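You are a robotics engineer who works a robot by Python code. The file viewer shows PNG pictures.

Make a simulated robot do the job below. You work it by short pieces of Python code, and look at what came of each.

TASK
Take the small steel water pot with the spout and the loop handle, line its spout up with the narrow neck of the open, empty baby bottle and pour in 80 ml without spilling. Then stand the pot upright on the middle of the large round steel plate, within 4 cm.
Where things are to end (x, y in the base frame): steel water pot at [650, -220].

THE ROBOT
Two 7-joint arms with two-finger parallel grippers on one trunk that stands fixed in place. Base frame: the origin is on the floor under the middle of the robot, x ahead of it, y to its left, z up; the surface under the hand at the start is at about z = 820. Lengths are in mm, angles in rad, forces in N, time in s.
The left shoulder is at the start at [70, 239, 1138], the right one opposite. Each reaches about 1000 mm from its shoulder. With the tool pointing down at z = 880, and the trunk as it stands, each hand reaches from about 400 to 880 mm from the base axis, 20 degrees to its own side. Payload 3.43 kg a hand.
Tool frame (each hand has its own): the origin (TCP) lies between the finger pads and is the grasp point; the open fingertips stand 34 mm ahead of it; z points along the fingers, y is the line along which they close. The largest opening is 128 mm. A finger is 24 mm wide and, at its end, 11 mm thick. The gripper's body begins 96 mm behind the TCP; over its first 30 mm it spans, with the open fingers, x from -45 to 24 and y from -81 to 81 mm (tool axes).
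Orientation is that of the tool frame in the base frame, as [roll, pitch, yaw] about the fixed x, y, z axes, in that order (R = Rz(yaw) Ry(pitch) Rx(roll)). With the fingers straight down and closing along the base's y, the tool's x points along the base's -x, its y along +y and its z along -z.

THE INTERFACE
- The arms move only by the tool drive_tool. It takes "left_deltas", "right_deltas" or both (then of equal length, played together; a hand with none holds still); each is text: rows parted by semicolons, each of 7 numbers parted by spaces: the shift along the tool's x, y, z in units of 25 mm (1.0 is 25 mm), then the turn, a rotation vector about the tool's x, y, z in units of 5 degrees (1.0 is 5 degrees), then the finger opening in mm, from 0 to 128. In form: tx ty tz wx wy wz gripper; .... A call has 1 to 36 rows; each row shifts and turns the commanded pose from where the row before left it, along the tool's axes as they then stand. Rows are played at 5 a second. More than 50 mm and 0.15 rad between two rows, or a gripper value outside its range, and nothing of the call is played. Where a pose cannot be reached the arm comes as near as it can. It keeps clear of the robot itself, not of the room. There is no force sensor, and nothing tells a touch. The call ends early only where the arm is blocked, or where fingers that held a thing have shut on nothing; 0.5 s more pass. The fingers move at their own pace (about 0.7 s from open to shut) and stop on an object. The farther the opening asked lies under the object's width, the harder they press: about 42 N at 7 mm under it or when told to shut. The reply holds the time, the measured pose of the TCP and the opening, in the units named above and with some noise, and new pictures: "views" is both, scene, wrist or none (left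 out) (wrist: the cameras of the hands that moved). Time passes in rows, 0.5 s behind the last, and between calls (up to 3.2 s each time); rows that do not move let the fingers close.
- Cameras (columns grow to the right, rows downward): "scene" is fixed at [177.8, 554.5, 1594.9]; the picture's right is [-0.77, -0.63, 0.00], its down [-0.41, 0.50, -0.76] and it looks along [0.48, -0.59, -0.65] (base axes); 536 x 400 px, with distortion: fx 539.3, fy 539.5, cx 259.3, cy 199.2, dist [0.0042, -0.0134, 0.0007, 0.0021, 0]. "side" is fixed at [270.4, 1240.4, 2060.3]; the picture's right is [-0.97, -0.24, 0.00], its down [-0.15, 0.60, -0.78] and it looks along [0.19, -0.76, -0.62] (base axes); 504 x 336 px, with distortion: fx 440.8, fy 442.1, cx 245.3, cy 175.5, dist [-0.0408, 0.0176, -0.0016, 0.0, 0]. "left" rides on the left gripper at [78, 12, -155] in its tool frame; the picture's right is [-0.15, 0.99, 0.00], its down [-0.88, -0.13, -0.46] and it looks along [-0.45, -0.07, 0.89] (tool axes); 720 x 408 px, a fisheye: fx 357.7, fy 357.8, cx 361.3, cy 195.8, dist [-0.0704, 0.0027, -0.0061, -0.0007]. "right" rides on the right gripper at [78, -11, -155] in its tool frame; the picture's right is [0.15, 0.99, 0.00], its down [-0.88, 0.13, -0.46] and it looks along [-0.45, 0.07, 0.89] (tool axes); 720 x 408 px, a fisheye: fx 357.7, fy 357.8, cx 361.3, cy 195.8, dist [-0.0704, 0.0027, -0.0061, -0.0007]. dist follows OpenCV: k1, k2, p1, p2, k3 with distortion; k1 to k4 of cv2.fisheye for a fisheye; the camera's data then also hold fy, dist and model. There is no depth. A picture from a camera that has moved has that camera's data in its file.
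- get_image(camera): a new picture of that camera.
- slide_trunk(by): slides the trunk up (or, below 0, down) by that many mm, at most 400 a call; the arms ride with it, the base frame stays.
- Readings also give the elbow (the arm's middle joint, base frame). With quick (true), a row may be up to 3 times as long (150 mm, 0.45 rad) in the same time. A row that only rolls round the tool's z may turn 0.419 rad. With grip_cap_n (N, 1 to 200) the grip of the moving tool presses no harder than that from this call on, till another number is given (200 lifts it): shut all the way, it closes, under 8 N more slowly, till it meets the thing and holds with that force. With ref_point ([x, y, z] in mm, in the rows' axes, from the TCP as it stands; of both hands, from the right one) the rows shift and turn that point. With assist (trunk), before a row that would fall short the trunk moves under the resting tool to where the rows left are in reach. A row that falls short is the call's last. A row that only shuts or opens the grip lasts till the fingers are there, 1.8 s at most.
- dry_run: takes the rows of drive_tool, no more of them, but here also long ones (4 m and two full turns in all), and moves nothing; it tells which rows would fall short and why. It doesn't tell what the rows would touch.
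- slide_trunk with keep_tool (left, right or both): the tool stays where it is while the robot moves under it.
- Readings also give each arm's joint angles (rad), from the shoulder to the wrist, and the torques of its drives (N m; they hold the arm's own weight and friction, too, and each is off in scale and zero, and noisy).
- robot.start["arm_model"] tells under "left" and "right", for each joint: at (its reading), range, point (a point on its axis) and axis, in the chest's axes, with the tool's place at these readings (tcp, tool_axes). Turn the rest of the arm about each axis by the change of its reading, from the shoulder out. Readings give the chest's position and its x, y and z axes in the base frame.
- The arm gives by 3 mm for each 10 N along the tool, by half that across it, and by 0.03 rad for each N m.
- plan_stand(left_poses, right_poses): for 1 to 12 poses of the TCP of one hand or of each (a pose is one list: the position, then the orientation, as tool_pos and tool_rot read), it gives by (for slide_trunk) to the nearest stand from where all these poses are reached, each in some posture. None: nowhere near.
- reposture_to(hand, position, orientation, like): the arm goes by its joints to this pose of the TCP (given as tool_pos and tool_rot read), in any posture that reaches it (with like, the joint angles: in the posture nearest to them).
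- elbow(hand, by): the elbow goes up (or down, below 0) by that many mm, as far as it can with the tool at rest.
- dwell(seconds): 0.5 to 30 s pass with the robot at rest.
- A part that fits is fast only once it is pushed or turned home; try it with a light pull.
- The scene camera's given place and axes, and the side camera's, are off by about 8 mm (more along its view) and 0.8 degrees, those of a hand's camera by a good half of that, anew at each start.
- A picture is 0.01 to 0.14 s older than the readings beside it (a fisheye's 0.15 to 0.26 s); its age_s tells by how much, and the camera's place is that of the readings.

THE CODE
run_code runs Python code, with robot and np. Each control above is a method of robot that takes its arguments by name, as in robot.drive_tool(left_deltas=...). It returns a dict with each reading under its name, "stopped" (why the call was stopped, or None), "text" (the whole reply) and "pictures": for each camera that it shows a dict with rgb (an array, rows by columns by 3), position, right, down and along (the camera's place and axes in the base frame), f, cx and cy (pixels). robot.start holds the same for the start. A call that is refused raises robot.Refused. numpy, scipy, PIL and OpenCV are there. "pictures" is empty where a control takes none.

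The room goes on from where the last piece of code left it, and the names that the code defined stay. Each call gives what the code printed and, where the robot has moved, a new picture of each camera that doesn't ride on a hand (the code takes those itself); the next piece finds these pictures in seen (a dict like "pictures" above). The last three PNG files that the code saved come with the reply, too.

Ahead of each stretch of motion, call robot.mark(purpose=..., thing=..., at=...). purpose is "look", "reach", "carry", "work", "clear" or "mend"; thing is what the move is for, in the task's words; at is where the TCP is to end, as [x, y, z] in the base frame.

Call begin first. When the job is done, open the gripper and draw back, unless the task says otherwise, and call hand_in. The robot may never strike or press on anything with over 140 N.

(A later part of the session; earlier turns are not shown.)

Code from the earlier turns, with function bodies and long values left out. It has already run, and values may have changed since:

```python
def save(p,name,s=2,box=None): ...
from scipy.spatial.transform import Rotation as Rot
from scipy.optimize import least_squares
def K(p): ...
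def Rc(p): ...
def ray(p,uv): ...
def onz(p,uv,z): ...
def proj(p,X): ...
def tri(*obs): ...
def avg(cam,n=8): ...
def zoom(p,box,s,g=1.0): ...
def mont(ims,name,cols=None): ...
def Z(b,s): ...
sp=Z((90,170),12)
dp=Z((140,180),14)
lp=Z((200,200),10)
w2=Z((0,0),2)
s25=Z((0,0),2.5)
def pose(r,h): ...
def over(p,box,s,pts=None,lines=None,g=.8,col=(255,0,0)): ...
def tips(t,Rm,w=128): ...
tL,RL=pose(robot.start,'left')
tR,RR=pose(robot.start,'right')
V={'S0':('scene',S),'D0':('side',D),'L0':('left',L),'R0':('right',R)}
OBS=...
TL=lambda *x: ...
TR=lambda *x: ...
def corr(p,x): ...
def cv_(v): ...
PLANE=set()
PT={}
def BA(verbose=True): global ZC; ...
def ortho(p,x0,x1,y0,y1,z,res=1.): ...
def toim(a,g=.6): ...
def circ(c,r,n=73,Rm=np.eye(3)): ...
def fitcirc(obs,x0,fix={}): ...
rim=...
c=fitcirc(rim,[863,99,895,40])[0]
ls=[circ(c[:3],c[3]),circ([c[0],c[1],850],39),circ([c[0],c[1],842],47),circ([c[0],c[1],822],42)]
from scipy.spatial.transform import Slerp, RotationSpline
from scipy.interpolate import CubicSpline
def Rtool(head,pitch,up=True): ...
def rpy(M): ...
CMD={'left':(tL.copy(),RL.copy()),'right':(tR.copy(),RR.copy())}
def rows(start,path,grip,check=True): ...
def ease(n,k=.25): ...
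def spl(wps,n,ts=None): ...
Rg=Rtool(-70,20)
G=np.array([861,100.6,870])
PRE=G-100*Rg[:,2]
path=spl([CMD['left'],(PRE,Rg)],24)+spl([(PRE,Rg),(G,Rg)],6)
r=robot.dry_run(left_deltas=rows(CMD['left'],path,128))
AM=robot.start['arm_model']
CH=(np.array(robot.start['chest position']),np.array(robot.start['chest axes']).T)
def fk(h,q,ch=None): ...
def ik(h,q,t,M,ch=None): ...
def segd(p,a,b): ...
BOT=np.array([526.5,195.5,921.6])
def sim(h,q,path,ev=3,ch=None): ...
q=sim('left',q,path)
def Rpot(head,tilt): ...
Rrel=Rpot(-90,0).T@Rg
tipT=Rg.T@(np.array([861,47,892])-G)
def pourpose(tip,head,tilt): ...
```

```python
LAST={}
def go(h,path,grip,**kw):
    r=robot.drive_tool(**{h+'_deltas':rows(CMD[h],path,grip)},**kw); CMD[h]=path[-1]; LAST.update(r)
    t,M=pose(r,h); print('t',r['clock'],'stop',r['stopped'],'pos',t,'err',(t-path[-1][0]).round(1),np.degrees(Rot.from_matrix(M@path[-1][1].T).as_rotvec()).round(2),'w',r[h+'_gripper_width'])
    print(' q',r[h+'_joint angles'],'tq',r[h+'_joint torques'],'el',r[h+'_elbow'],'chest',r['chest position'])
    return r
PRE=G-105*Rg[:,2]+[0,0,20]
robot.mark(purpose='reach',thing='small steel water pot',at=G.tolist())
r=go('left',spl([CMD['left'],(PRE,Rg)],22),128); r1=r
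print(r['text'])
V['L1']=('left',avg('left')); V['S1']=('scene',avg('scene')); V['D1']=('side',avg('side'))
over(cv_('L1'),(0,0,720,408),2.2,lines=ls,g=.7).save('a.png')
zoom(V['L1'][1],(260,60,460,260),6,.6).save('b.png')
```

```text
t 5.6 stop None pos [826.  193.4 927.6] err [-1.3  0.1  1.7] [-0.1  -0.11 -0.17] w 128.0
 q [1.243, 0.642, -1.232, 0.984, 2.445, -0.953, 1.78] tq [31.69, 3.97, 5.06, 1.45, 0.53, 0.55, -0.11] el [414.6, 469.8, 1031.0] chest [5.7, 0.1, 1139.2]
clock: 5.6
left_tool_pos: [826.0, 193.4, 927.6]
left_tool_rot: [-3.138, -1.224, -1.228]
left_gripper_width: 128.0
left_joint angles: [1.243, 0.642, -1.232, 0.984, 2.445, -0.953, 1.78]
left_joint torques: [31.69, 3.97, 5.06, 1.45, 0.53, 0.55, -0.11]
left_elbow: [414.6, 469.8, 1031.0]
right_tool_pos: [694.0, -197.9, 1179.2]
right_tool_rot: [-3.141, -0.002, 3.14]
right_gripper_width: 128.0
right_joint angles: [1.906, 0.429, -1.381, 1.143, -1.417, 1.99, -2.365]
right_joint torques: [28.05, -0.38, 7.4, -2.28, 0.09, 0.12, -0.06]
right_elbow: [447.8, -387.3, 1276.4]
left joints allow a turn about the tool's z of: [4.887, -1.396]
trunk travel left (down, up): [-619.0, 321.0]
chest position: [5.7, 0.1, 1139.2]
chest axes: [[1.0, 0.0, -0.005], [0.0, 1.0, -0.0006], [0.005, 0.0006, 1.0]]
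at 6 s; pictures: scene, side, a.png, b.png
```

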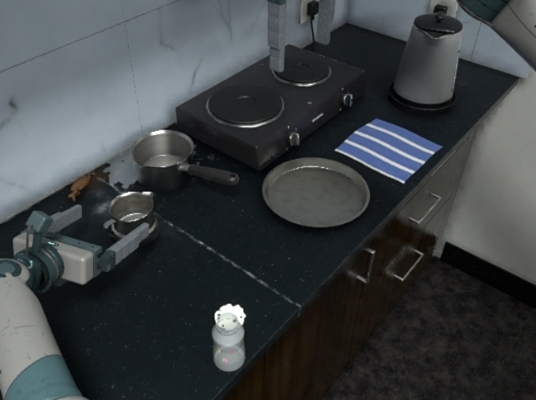

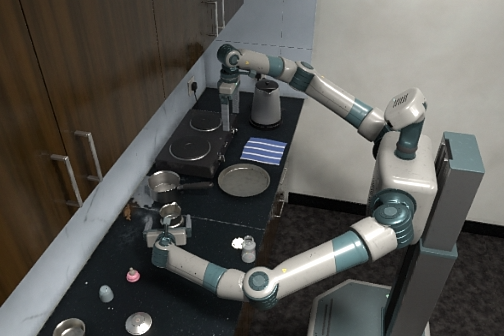

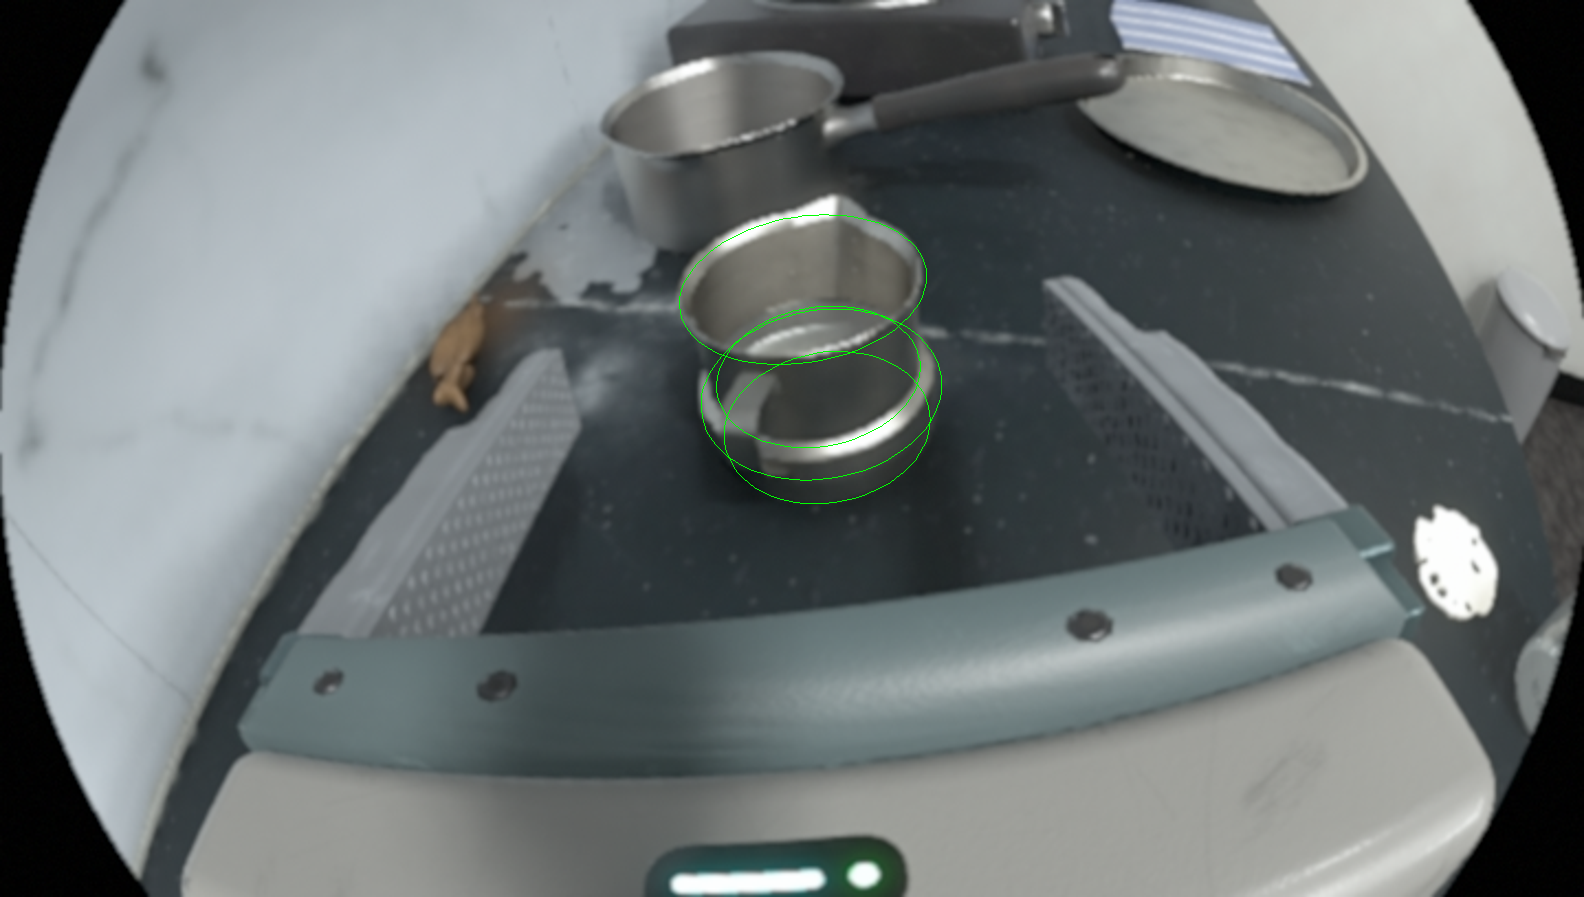

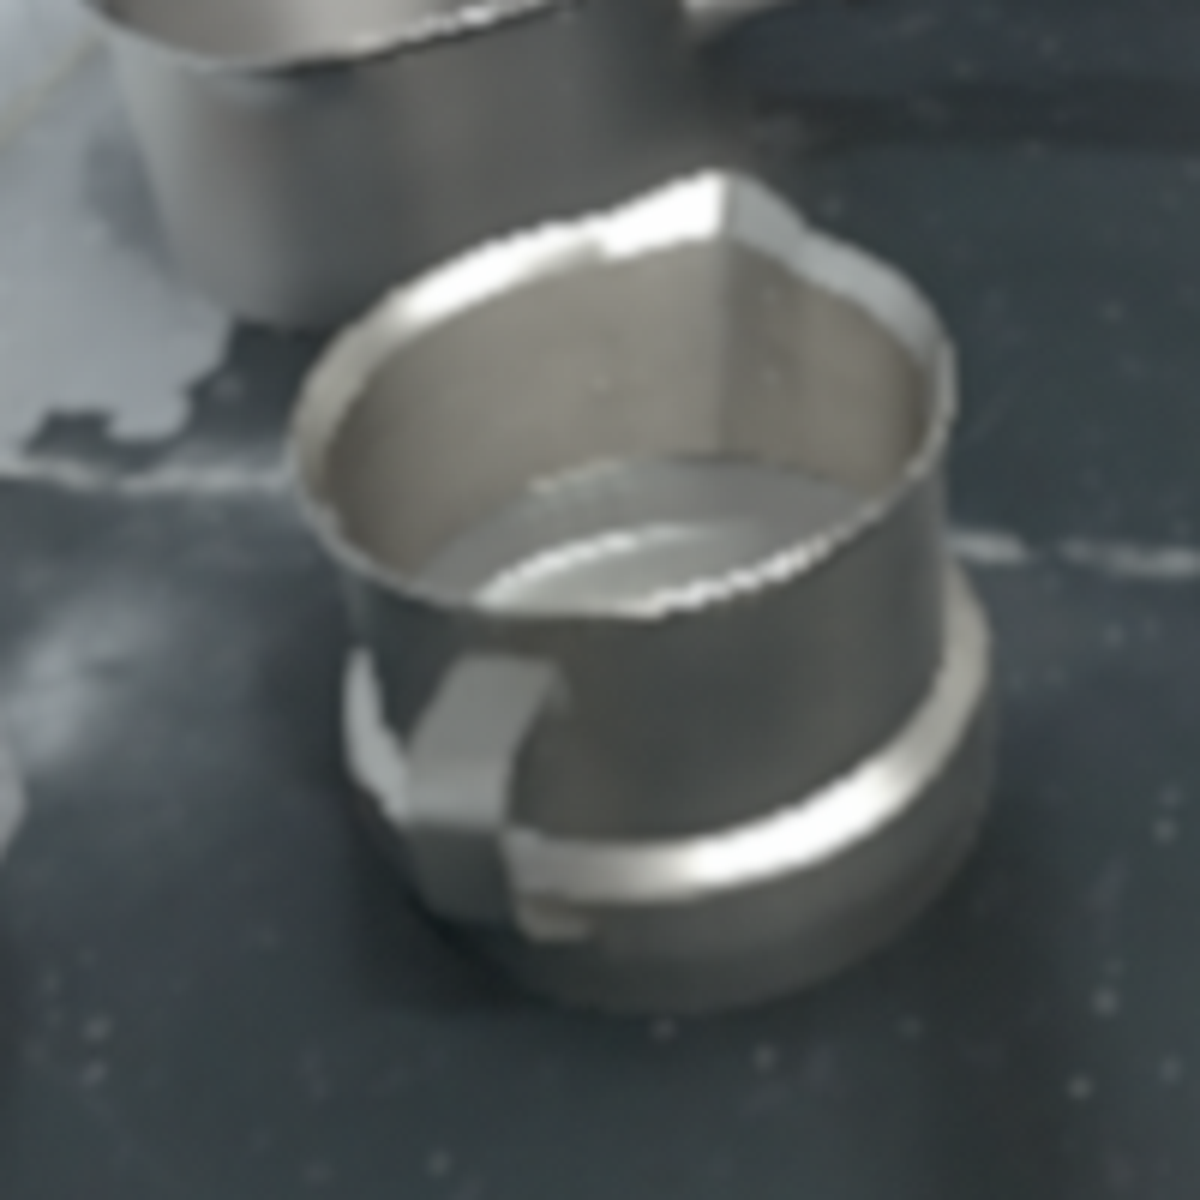

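```python
from scipy import ndimage as ndi
def specks(p,th=2.0):
    g=np.asarray(p['rgb'],float).mean(2); d=ndi.gaussian_filter(g,.8)-ndi.gaussian_filter(g,2.2)
    med=ndi.median_filter(g,7); flat=(ndi.maximum_filter(med,11)-ndi.minimum_filter(med,11)<9)&(med<70)
    m=(d==ndi.maximum_filter(d,5))&(d>th)&flat; m[:4]=m[-4:]=0; m[:,:4]=m[:,-4:]=0
    out=[]
    for y,x in zip(*np.nonzero(m)):
        dx=.5*(d[y,x-1]-d[y,x+1])/(d[y,x-1]-2*d[y,x]+d[y,x+1]); dy=.5*(d[y-1,x]-d[y+1,x])/(d[y-1,x]-2*d[y,x]+d[y+1,x])
        X=onz(p,(x+dx,y+dy),822)
        if 500<X[0]<1080 and -400<X[1]<600: out.append((x+dx,y+dy,d[y,x],X[0],X[1]))
    return np.array(out)
SP={v:specks(cv_(v),th) for v,th in [('S1',3.5),('L0',1.5),('L1',1.5),('R0',2.5)]}
print({v:len(s) for v,s in SP.items()})
w22=Z((0,0),2.2); z1=Z((260,60),6)
OBS['spout'].append(('L1',z1(722,175),1.))
OBS['h3'].append(('L1',w22(1433,578),.7))
n=0
for i,s in enumerate(SP['S1']):
    o=[('S1',tuple(s[:2]),.35)]
    for v in ['L0','L1','R0']:
        d=np.hypot(*(SP[v][:,3:]-s[3:]).T); j=np.argsort(d)
        if d[j[0]]<4.5 and d[j[1]]>8: o.append((v,tuple(SP[v][j[0],:2]),.35))
    if len(o)>2 or (len(o)==2 and o[1][0]=='L1'): OBS['s%d'%i]=o; PLANE.add('s%d'%i); n+=1
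print(n); PLANE|={'h1','h2','h3'}
BA()
for k in ['neck','bot','spout','handle']: print(k,PT[k].round(1))
t1,M1=pose(r1,'left')
over(cv_('S1'),(50,180,170,260),10,lines=tips(t1,M1)).save('a.png')
```

```text
{'S1': 85, 'L0': 212, 'L1': 159, 'R0': 145}
39
S0 12 rms 0.42 []
  known [[-0.6, 0.1], [-0.6, 0.4], [0.3, 0.0], [0.2, 0.0], [0.3, -0.3]]
D0 8 rms 0.6 [('bot', array([-0.2,  1.9]))]
  known [[0.0, -0.0], [0.1, -0.1], [0.1, 0.0], [0.1, -0.1]]
L0 44 rms 0.19 []
  known [[-0.7, -0.1], [-0.2, -0.7], [-1.2, -0.6]]
R0 34 rms 0.19 []
  known [[0.9, -0.5], [0.3, 1.1], [-0.4, -0.6], [-0.9, -0.0]]
L1 25 rms 0.24 []
S1 39 rms 0.12 []
scene [ 0.2  0.9 16.1] [-0.48  0.27 -0.34]
side [2.1 0.7 1. ] [ 0.02 -0.18  0.18]
left [-0.6  4.   2.2] [ 0.14 -0.31  0.12]
right [1.  1.2 6.9] [-0.78  0.03  0.01]
zc 820.576617539636
neck [527.2 194.7 920.8]
bot [526.5 196.3 822.9]
spout [860.7  48.1 894.9]
handle [862.5 164.1 886. ]
at 6 s; pictures: a.png
```

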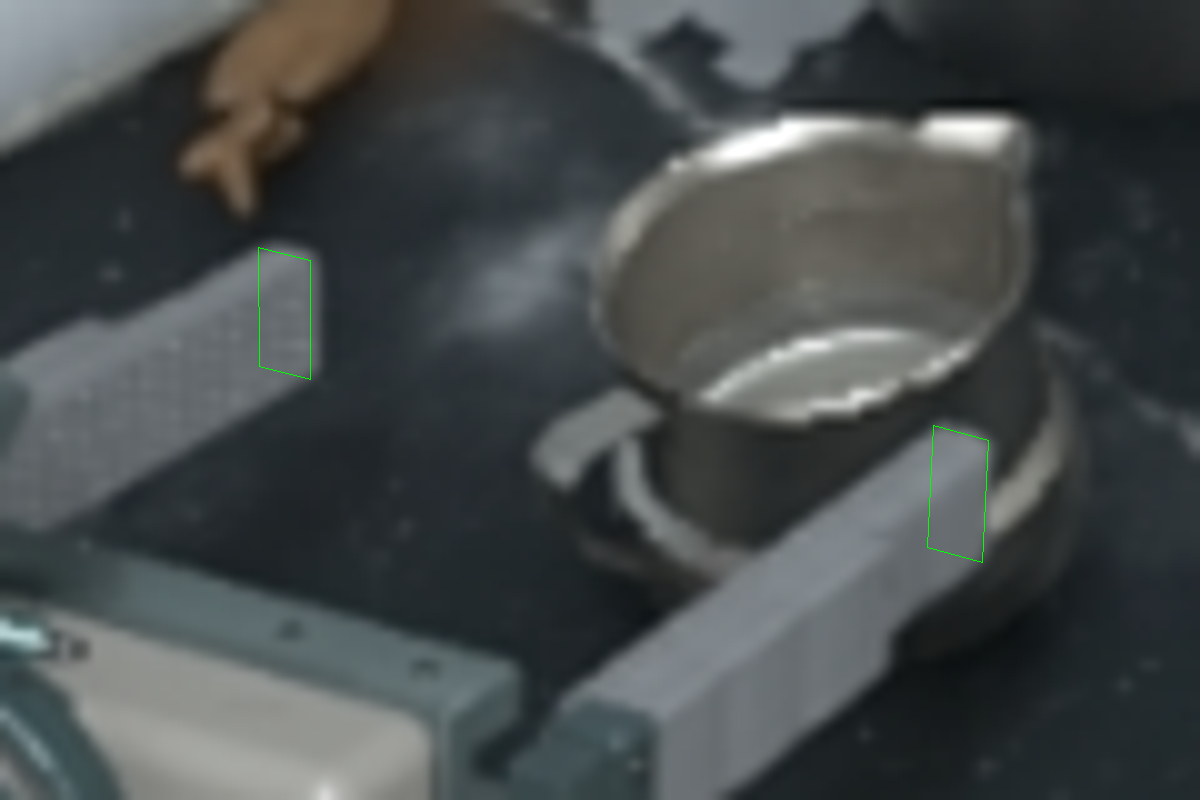

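```python
s1=Z((50,180),10)
rim1=[('L1',z1(*q)) for q in [(288,450),(305,510),(370,572),(470,607),(620,617),(750,585),(870,520),(940,440),(955,370),(920,295),(860,255),(560,225),(480,248),(390,295),(320,360)]]+[('S1',s1(*q)) for q in [(592,280),(610,345),(690,405),(800,425),(900,398),(980,340),(620,205),(700,150),(800,117)]]+[('L0',lp(*q)) for q in [(440,340),(520,375),(600,470),(628,600),(570,700),(450,745),(350,725),(275,675)]]
c,e=fitcirc(rim1,[861,100,892,42]); print(c,e)
fx={0:c[0],1:c[1]}
print('neck base',fitcirc([('L1',z1(*q)) for q in [(368,660),(385,740),(530,838),(640,845),(760,818),(860,765),(925,700),(945,620)]],[861,100,850,39],fx))
print('inner flare',fitcirc([('L1',z1(*q)) for q in [(325,470),(350,400),(420,330),(520,280),(590,258),(850,295),(910,340),(932,400)]],[861,100,885,39],fx))
print('water',fitcirc([('L1',z1(*q)) for q in [(420,570),(470,520),(540,483),(620,463),(700,457),(780,465),(860,490)]]+[('S1',s1(*q)) for q in [(680,355),(760,300),(850,285),(930,292)]],[861,100,850,39],fx))
print('water',fitcirc([('L1',z1(*q)) for q in [(420,570),(470,520),(540,483),(620,463),(700,457),(780,465),(860,490)]],[861,100,850,39],{**fx,3:38}))
print('shoulder',fitcirc([('L1',z1(*q)) for q in [(345,710),(360,780),(540,890),(660,902),(800,862),(900,800),(970,720),(988,650)]],[861,100,845,45],fx))
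print('tip',onz(cv_('L1'),z1(722,172),c[2]),onz(cv_('S1'),s1(1025,120),c[2]))
prof=[(c[3],c[2]),(39,886),(39,850),(45,845),(46.5,838),(45,829),(41,821)]
ls=[circ([c[0],c[1],z],r) for r,z in prof]
mont([over(cv_('L1'),(290,75,450,245),6,lines=ls,g=.5),zoom(cv_('L1'),(290,75,450,245),6,.5)],'a.png')
```

```text
[860.4 101.1 894.5  43.1] [-0.5 -1.  -1.1 -1.2 -0.3 -0.8 -1.2 -1.2 -1.1 -0.9 -1.3  0.8  1.2  0.9
  0.5 -1.6 -1.3  0.5  3.3  1.9 -1.   0.  -0.6  0.3  0.7  2.5  1.2  0.1
 -0.2  1.6  1.2 -1.4]
neck base (array([860.4, 101.1, 855.1,  40.4]), array([ 0.4,  0.2,  0.7,  0.8,  1. ,  0.5, -0.4, -0.7, -0.5, -1.4]))
inner flare (array([860.4, 101.1, 890.8,  38.6]), array([-0. , -0. ,  0.1, -0.2, -0.2, -0.1,  0.8, -0.8,  0.2,  0.3]))
water (array([860.4, 101.1, 853.7,  39.4]), array([ 0.2,  0.2,  0.6,  1.3,  1.1, -0. , -0.6, -0.6,  0.2,  0. ,  0.9,
       -1.1, -1.8]))
water (array([860.4, 101.1, 855.2,  38. ]), array([ 0.2,  0.1,  0.1,  0.8,  1.2,  0.6, -0.5, -1.1, -0.9,  0.4]))
shoulder (array([860.4, 101.1, 850.3,  45.2]), array([ 0.2,  0.1,  0.2,  0.8,  0.2,  1. , -0.3, -0.9, -0.4, -0.5]))
tip [861.34439171  46.02014876 894.5       ] [860.20549267  47.08226888 894.5       ]
at 6 s; pictures: a.png
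```

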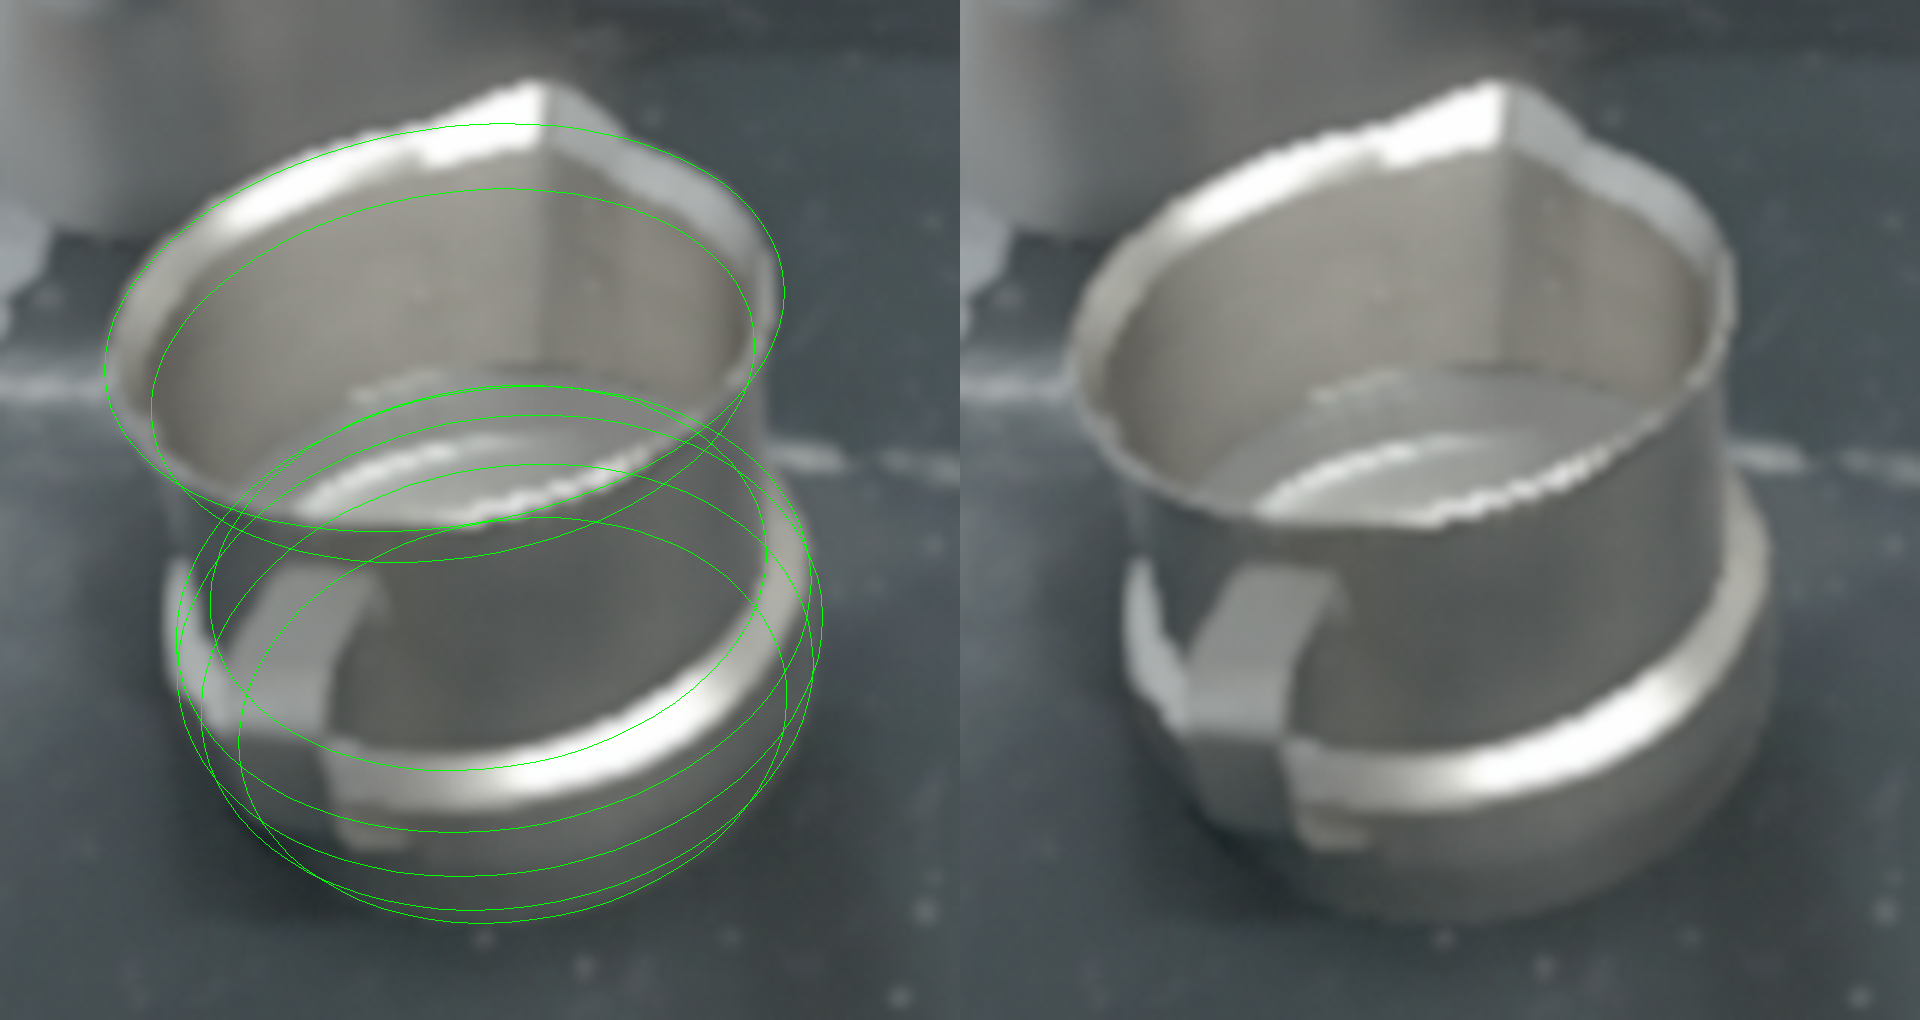

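```python
G=np.array([862.2,101.6,871.5])
robot.mark(purpose='reach',thing='small steel water pot',at=G.tolist())
path=spl([CMD['left'],(G,Rg)],8,); path+= [path[-1]]
r=go('left',path,[128,126,122,118,114,110,108,104,60]); r2=r
V['L2']=('left',avg('left')); V['S2']=('scene',avg('scene'))
over(cv_('L2'),(0,0,720,408),2.2,lines=ls[:1],g=.7).save('a.png')
over(cv_('S2'),(50,170,180,270),9,lines=ls[:1]).save('b.png')
```

```text
t 8.3 stop None pos [861.3 101.4 872.3] err [-0.9 -0.2  0.8] [-0.01 -0.2  -0.3 ] w 78.8
 q [1.204, 0.403, -1.201, 0.744, 2.4, -0.927, 1.695] tq [33.22, 1.72, 3.99, 1.69, 0.32, 0.56, 0.07] el [452.9, 377.4, 1005.3] chest [5.7, 0.4, 1138.5]
at 8 s; pictures: scene, side, a.png, b.png
```

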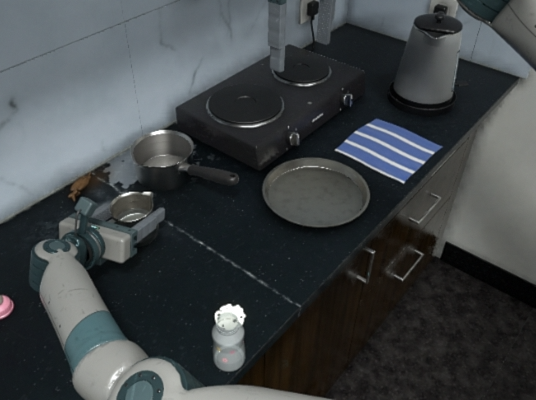

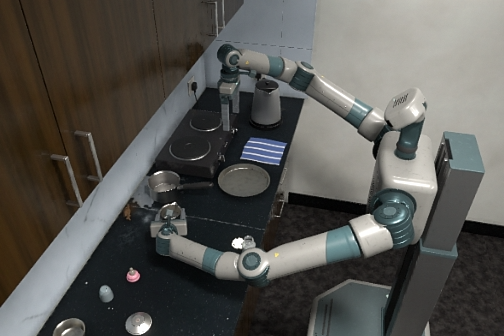

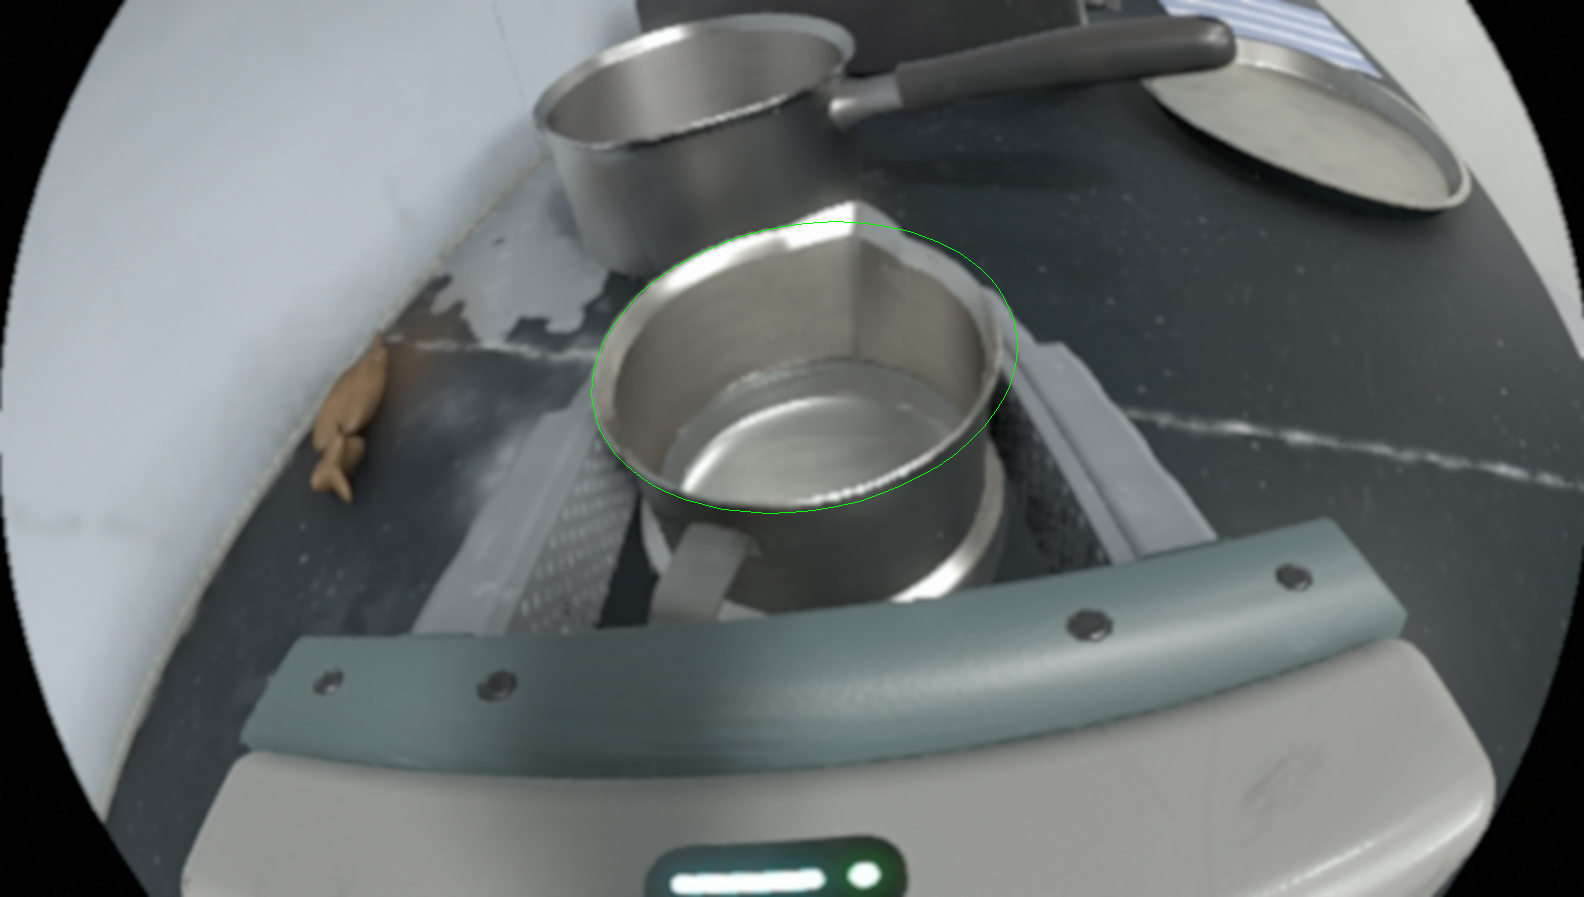

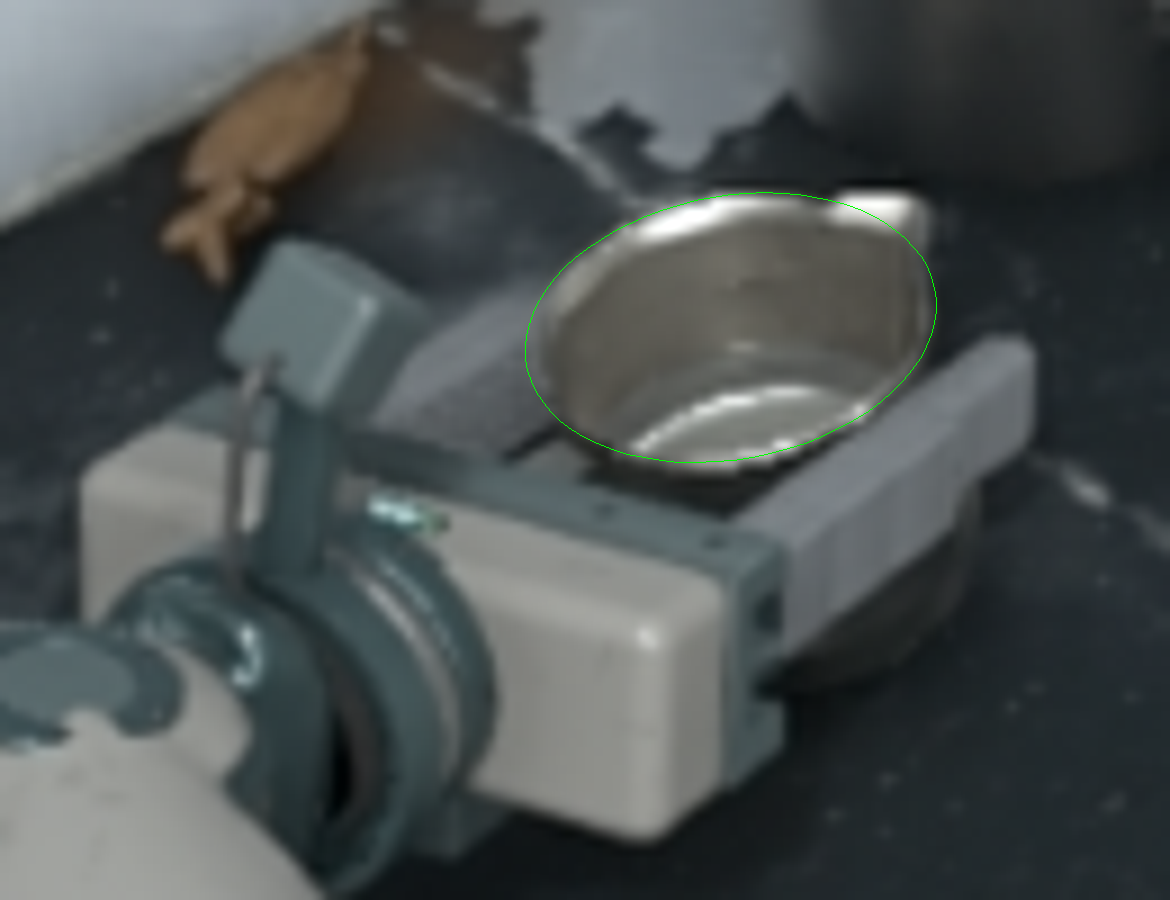

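```python
def addview(v,th=1.5,tol=4):
    SP[v]=specks(cv_(v),th); n=0
    for k in list(PLANE):
        if k[0]!='s' or len(SP[v])<2: continue
        d=np.hypot(*(SP[v][:,3:]-PT[k][:2]).T); j=np.argsort(d)
        OBS[k]=[o for o in OBS[k] if o[0]!=v]
        if d[j[0]]<tol and d[j[1]]>tol+3: OBS[k].append((v,tuple(SP[v][j[0],:2]),.35)); n+=1
    print(v,'matched',n)
addview('L2'); BA()
zoom(V['L2'][1],(255,75,475,285),5.5,.7).save('a.png')
V['R2']=('right',avg('right'))
bl=lambda c:[circ([c[0],c[1],z],r) for r,z in [(17,921),(17,908),(27,890),(27.5,826)]]
b=bl([526.8,195.3])
mont([over(cv_('S1'),(200,300,260,380),10,lines=b),over(cv_('R0'),(585,5,655,85),10,lines=b),over(cv_('L0'),(210,0,280,80),10,lines=b),over(cv_('D1'),(230,228,265,268),20,lines=b)],'b.png',2)
```

```text
L2 matched 1
S0 12 rms 0.42 []
  known [[-0.5, 0.0], [-0.6, 0.4], [0.3, 0.1], [0.2, 0.1], [0.4, -0.2]]
D0 8 rms 0.6 [('bot', array([-0.2,  1.9]))]
  known [[0.1, -0.0], [0.1, -0.1], [0.1, 0.0], [0.1, -0.1]]
L0 44 rms 0.19 []
  known [[-0.8, -0.2], [-0.3, -0.8], [-1.7, -0.6]]
R0 34 rms 0.19 []
  known [[1.1, -0.5], [0.5, 1.0], [-0.3, -0.6], [-0.8, -0.0]]
L1 25 rms 0.24 []
S1 39 rms 0.12 []
L2 1 rms 0.15 []
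scene [ 0.9  0.9 15.5] [-0.48  0.22 -0.33]
side [2.6 0.5 0.5] [ 0.01 -0.2   0.19]
left [-0.5  4.1  1.8] [ 0.13 -0.28  0.12]
right [1.  1.  6.9] [-0.83  0.03 -0.01]
zc 820.2304890243997
at 8 s; pictures: a.png, b.png
```

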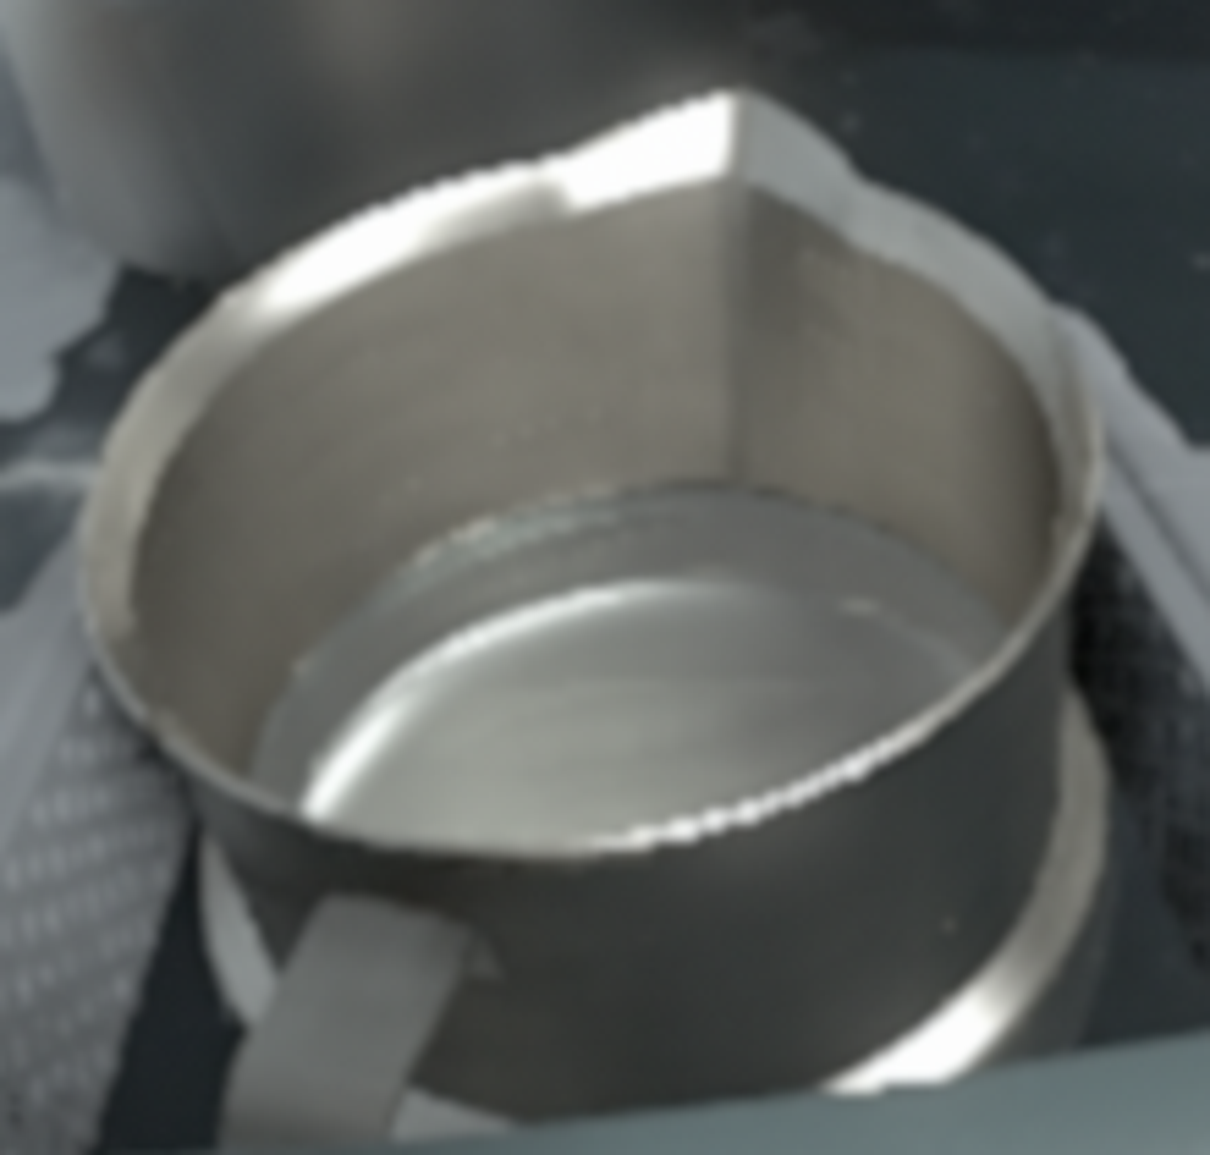

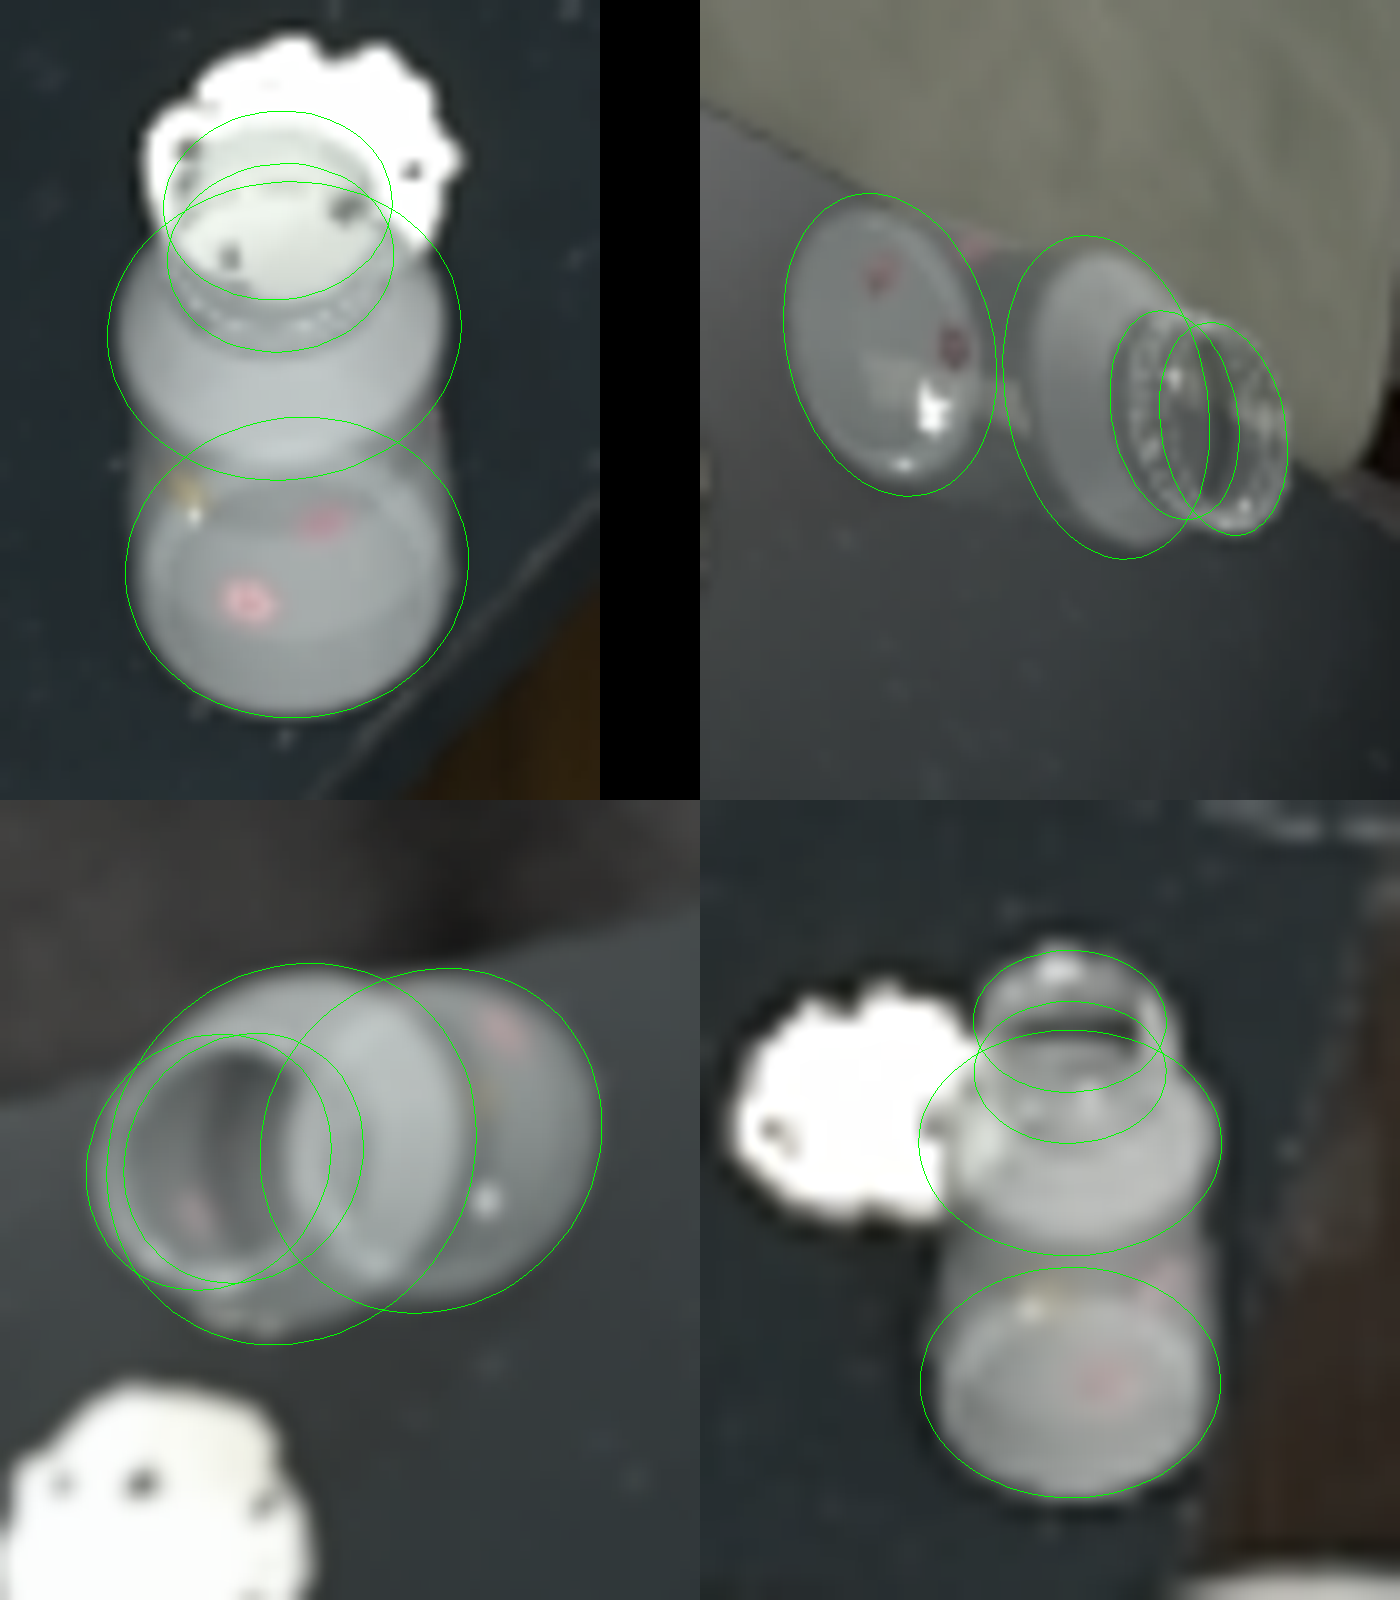

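```python
z2=Z((255,75),5.5); s2=Z((50,170),9)
L2=cv_('L2')
print('tip',tri((L2,z2(738,92)),(cv_('S2'),s2(925,196))), tri((L2,z2(738,92)),(cv_('S1'),s1(1025,120)),(cv_('L1'),z1(722,174))))
rim2=[('L2',z2(*q)) for q in [(80,560),(92,650),(150,735),(250,805),(400,850),(560,856),(700,832),(860,772),(980,690),(1070,580),(1103,460),(1075,345),(980,238),(900,195),(500,167),(400,197),(300,247),(190,330),(110,440)]]
c2,e=fitcirc(rim2+[('S2',s2(*q)) for q in [(527,350),(560,420),(640,460),(740,468),(840,430),(910,370),(560,272),(650,212),(740,193)]],[861,101,894,42]); print(c2,e)
for z in (892,894,896): print(fitcirc(rim2,[861,101,894,42],{2:z})[0],onz(L2,z2(738,92),z).round(1))
fx={0:c2[0],1:c2[1]}
print('inner flare',fitcirc([('L2',z2(*q)) for q in [(132,600),(165,460),(260,350),(400,268),(520,222),(900,265),(990,335),(1045,420),(1060,500)]],[861,100,885,39],fx))
print('water',fitcirc([('L2',z2(*q)) for q in [(252,770),(300,665),(410,562),(520,510),(640,487),(740,484),(860,512),(950,565),(1005,630)]],[861,100,850,39],fx))
print('floor',fitcirc([('L2',z2(*q)) for q in [(312,810),(370,725),(470,645),(580,600),(680,582),(860,606),(960,665)]],[861,100,825,39],fx))
t2,M2=pose(r2,'left'); print(t2, M2.T@(V['L2'][1]['position']-t2), M1.T@(V['L1'][1]['position']-t1))
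```

```text
tip (array([861.1,  46.1, 893.6]), [array([-0.2, -0.3]), array([0. , 0.1])]) (array([861.1,  46.9, 894.1]), [array([-0.6, -0.3]), array([-0. , -0.1]), array([0.5, 0.4])])
[862.3  99.2 892.3  43.2] [-1.1 -0.7 -0.7 -0.6 -0.6 -0.5 -0.6 -0.4 -0.4 -0.2 -0.3 -0.4 -0.2 -0.1
  0.6  0.5 -0.2 -0.6 -1.   0.7  0.8  1.4  2.8  0.2 -1.1  1.   1.2  0.3]
[862.3  98.5 892.   42.9] [861.7  43.8 892. ]
[861.3 100.7 894.   42.1] [860.7  47.1 894. ]
[860.3 102.9 896.   41.3] [859.8  50.3 896. ]
inner flare (array([862.3,  99.2, 887.7,  39.1]), array([-0.1, -0. , -0.2, -0.1, -0.2, -0.5,  0.9, -0. , -0.3,  0.1,  0.4]))
water (array([862.3,  99.2, 851.4,  39.3]), array([-0.1, -0.1, -0.4, -0.2, -0.1, -0.1, -0.4,  0.2,  0.5,  0.4,  0. ]))
floor (array([862.3,  99.2, 834.9,  40.1]), array([-0.3, -0.1, -0.9, -0.9, -0.5, -0.2,  0.4,  1.1,  1.1]))
[861.3 101.4 872.3] [  78.49521775   10.50414019 -154.74531925] [  78.0678098    10.43655815 -156.50199784]
at 8 s; pictures: none, as the robot has not moved
```

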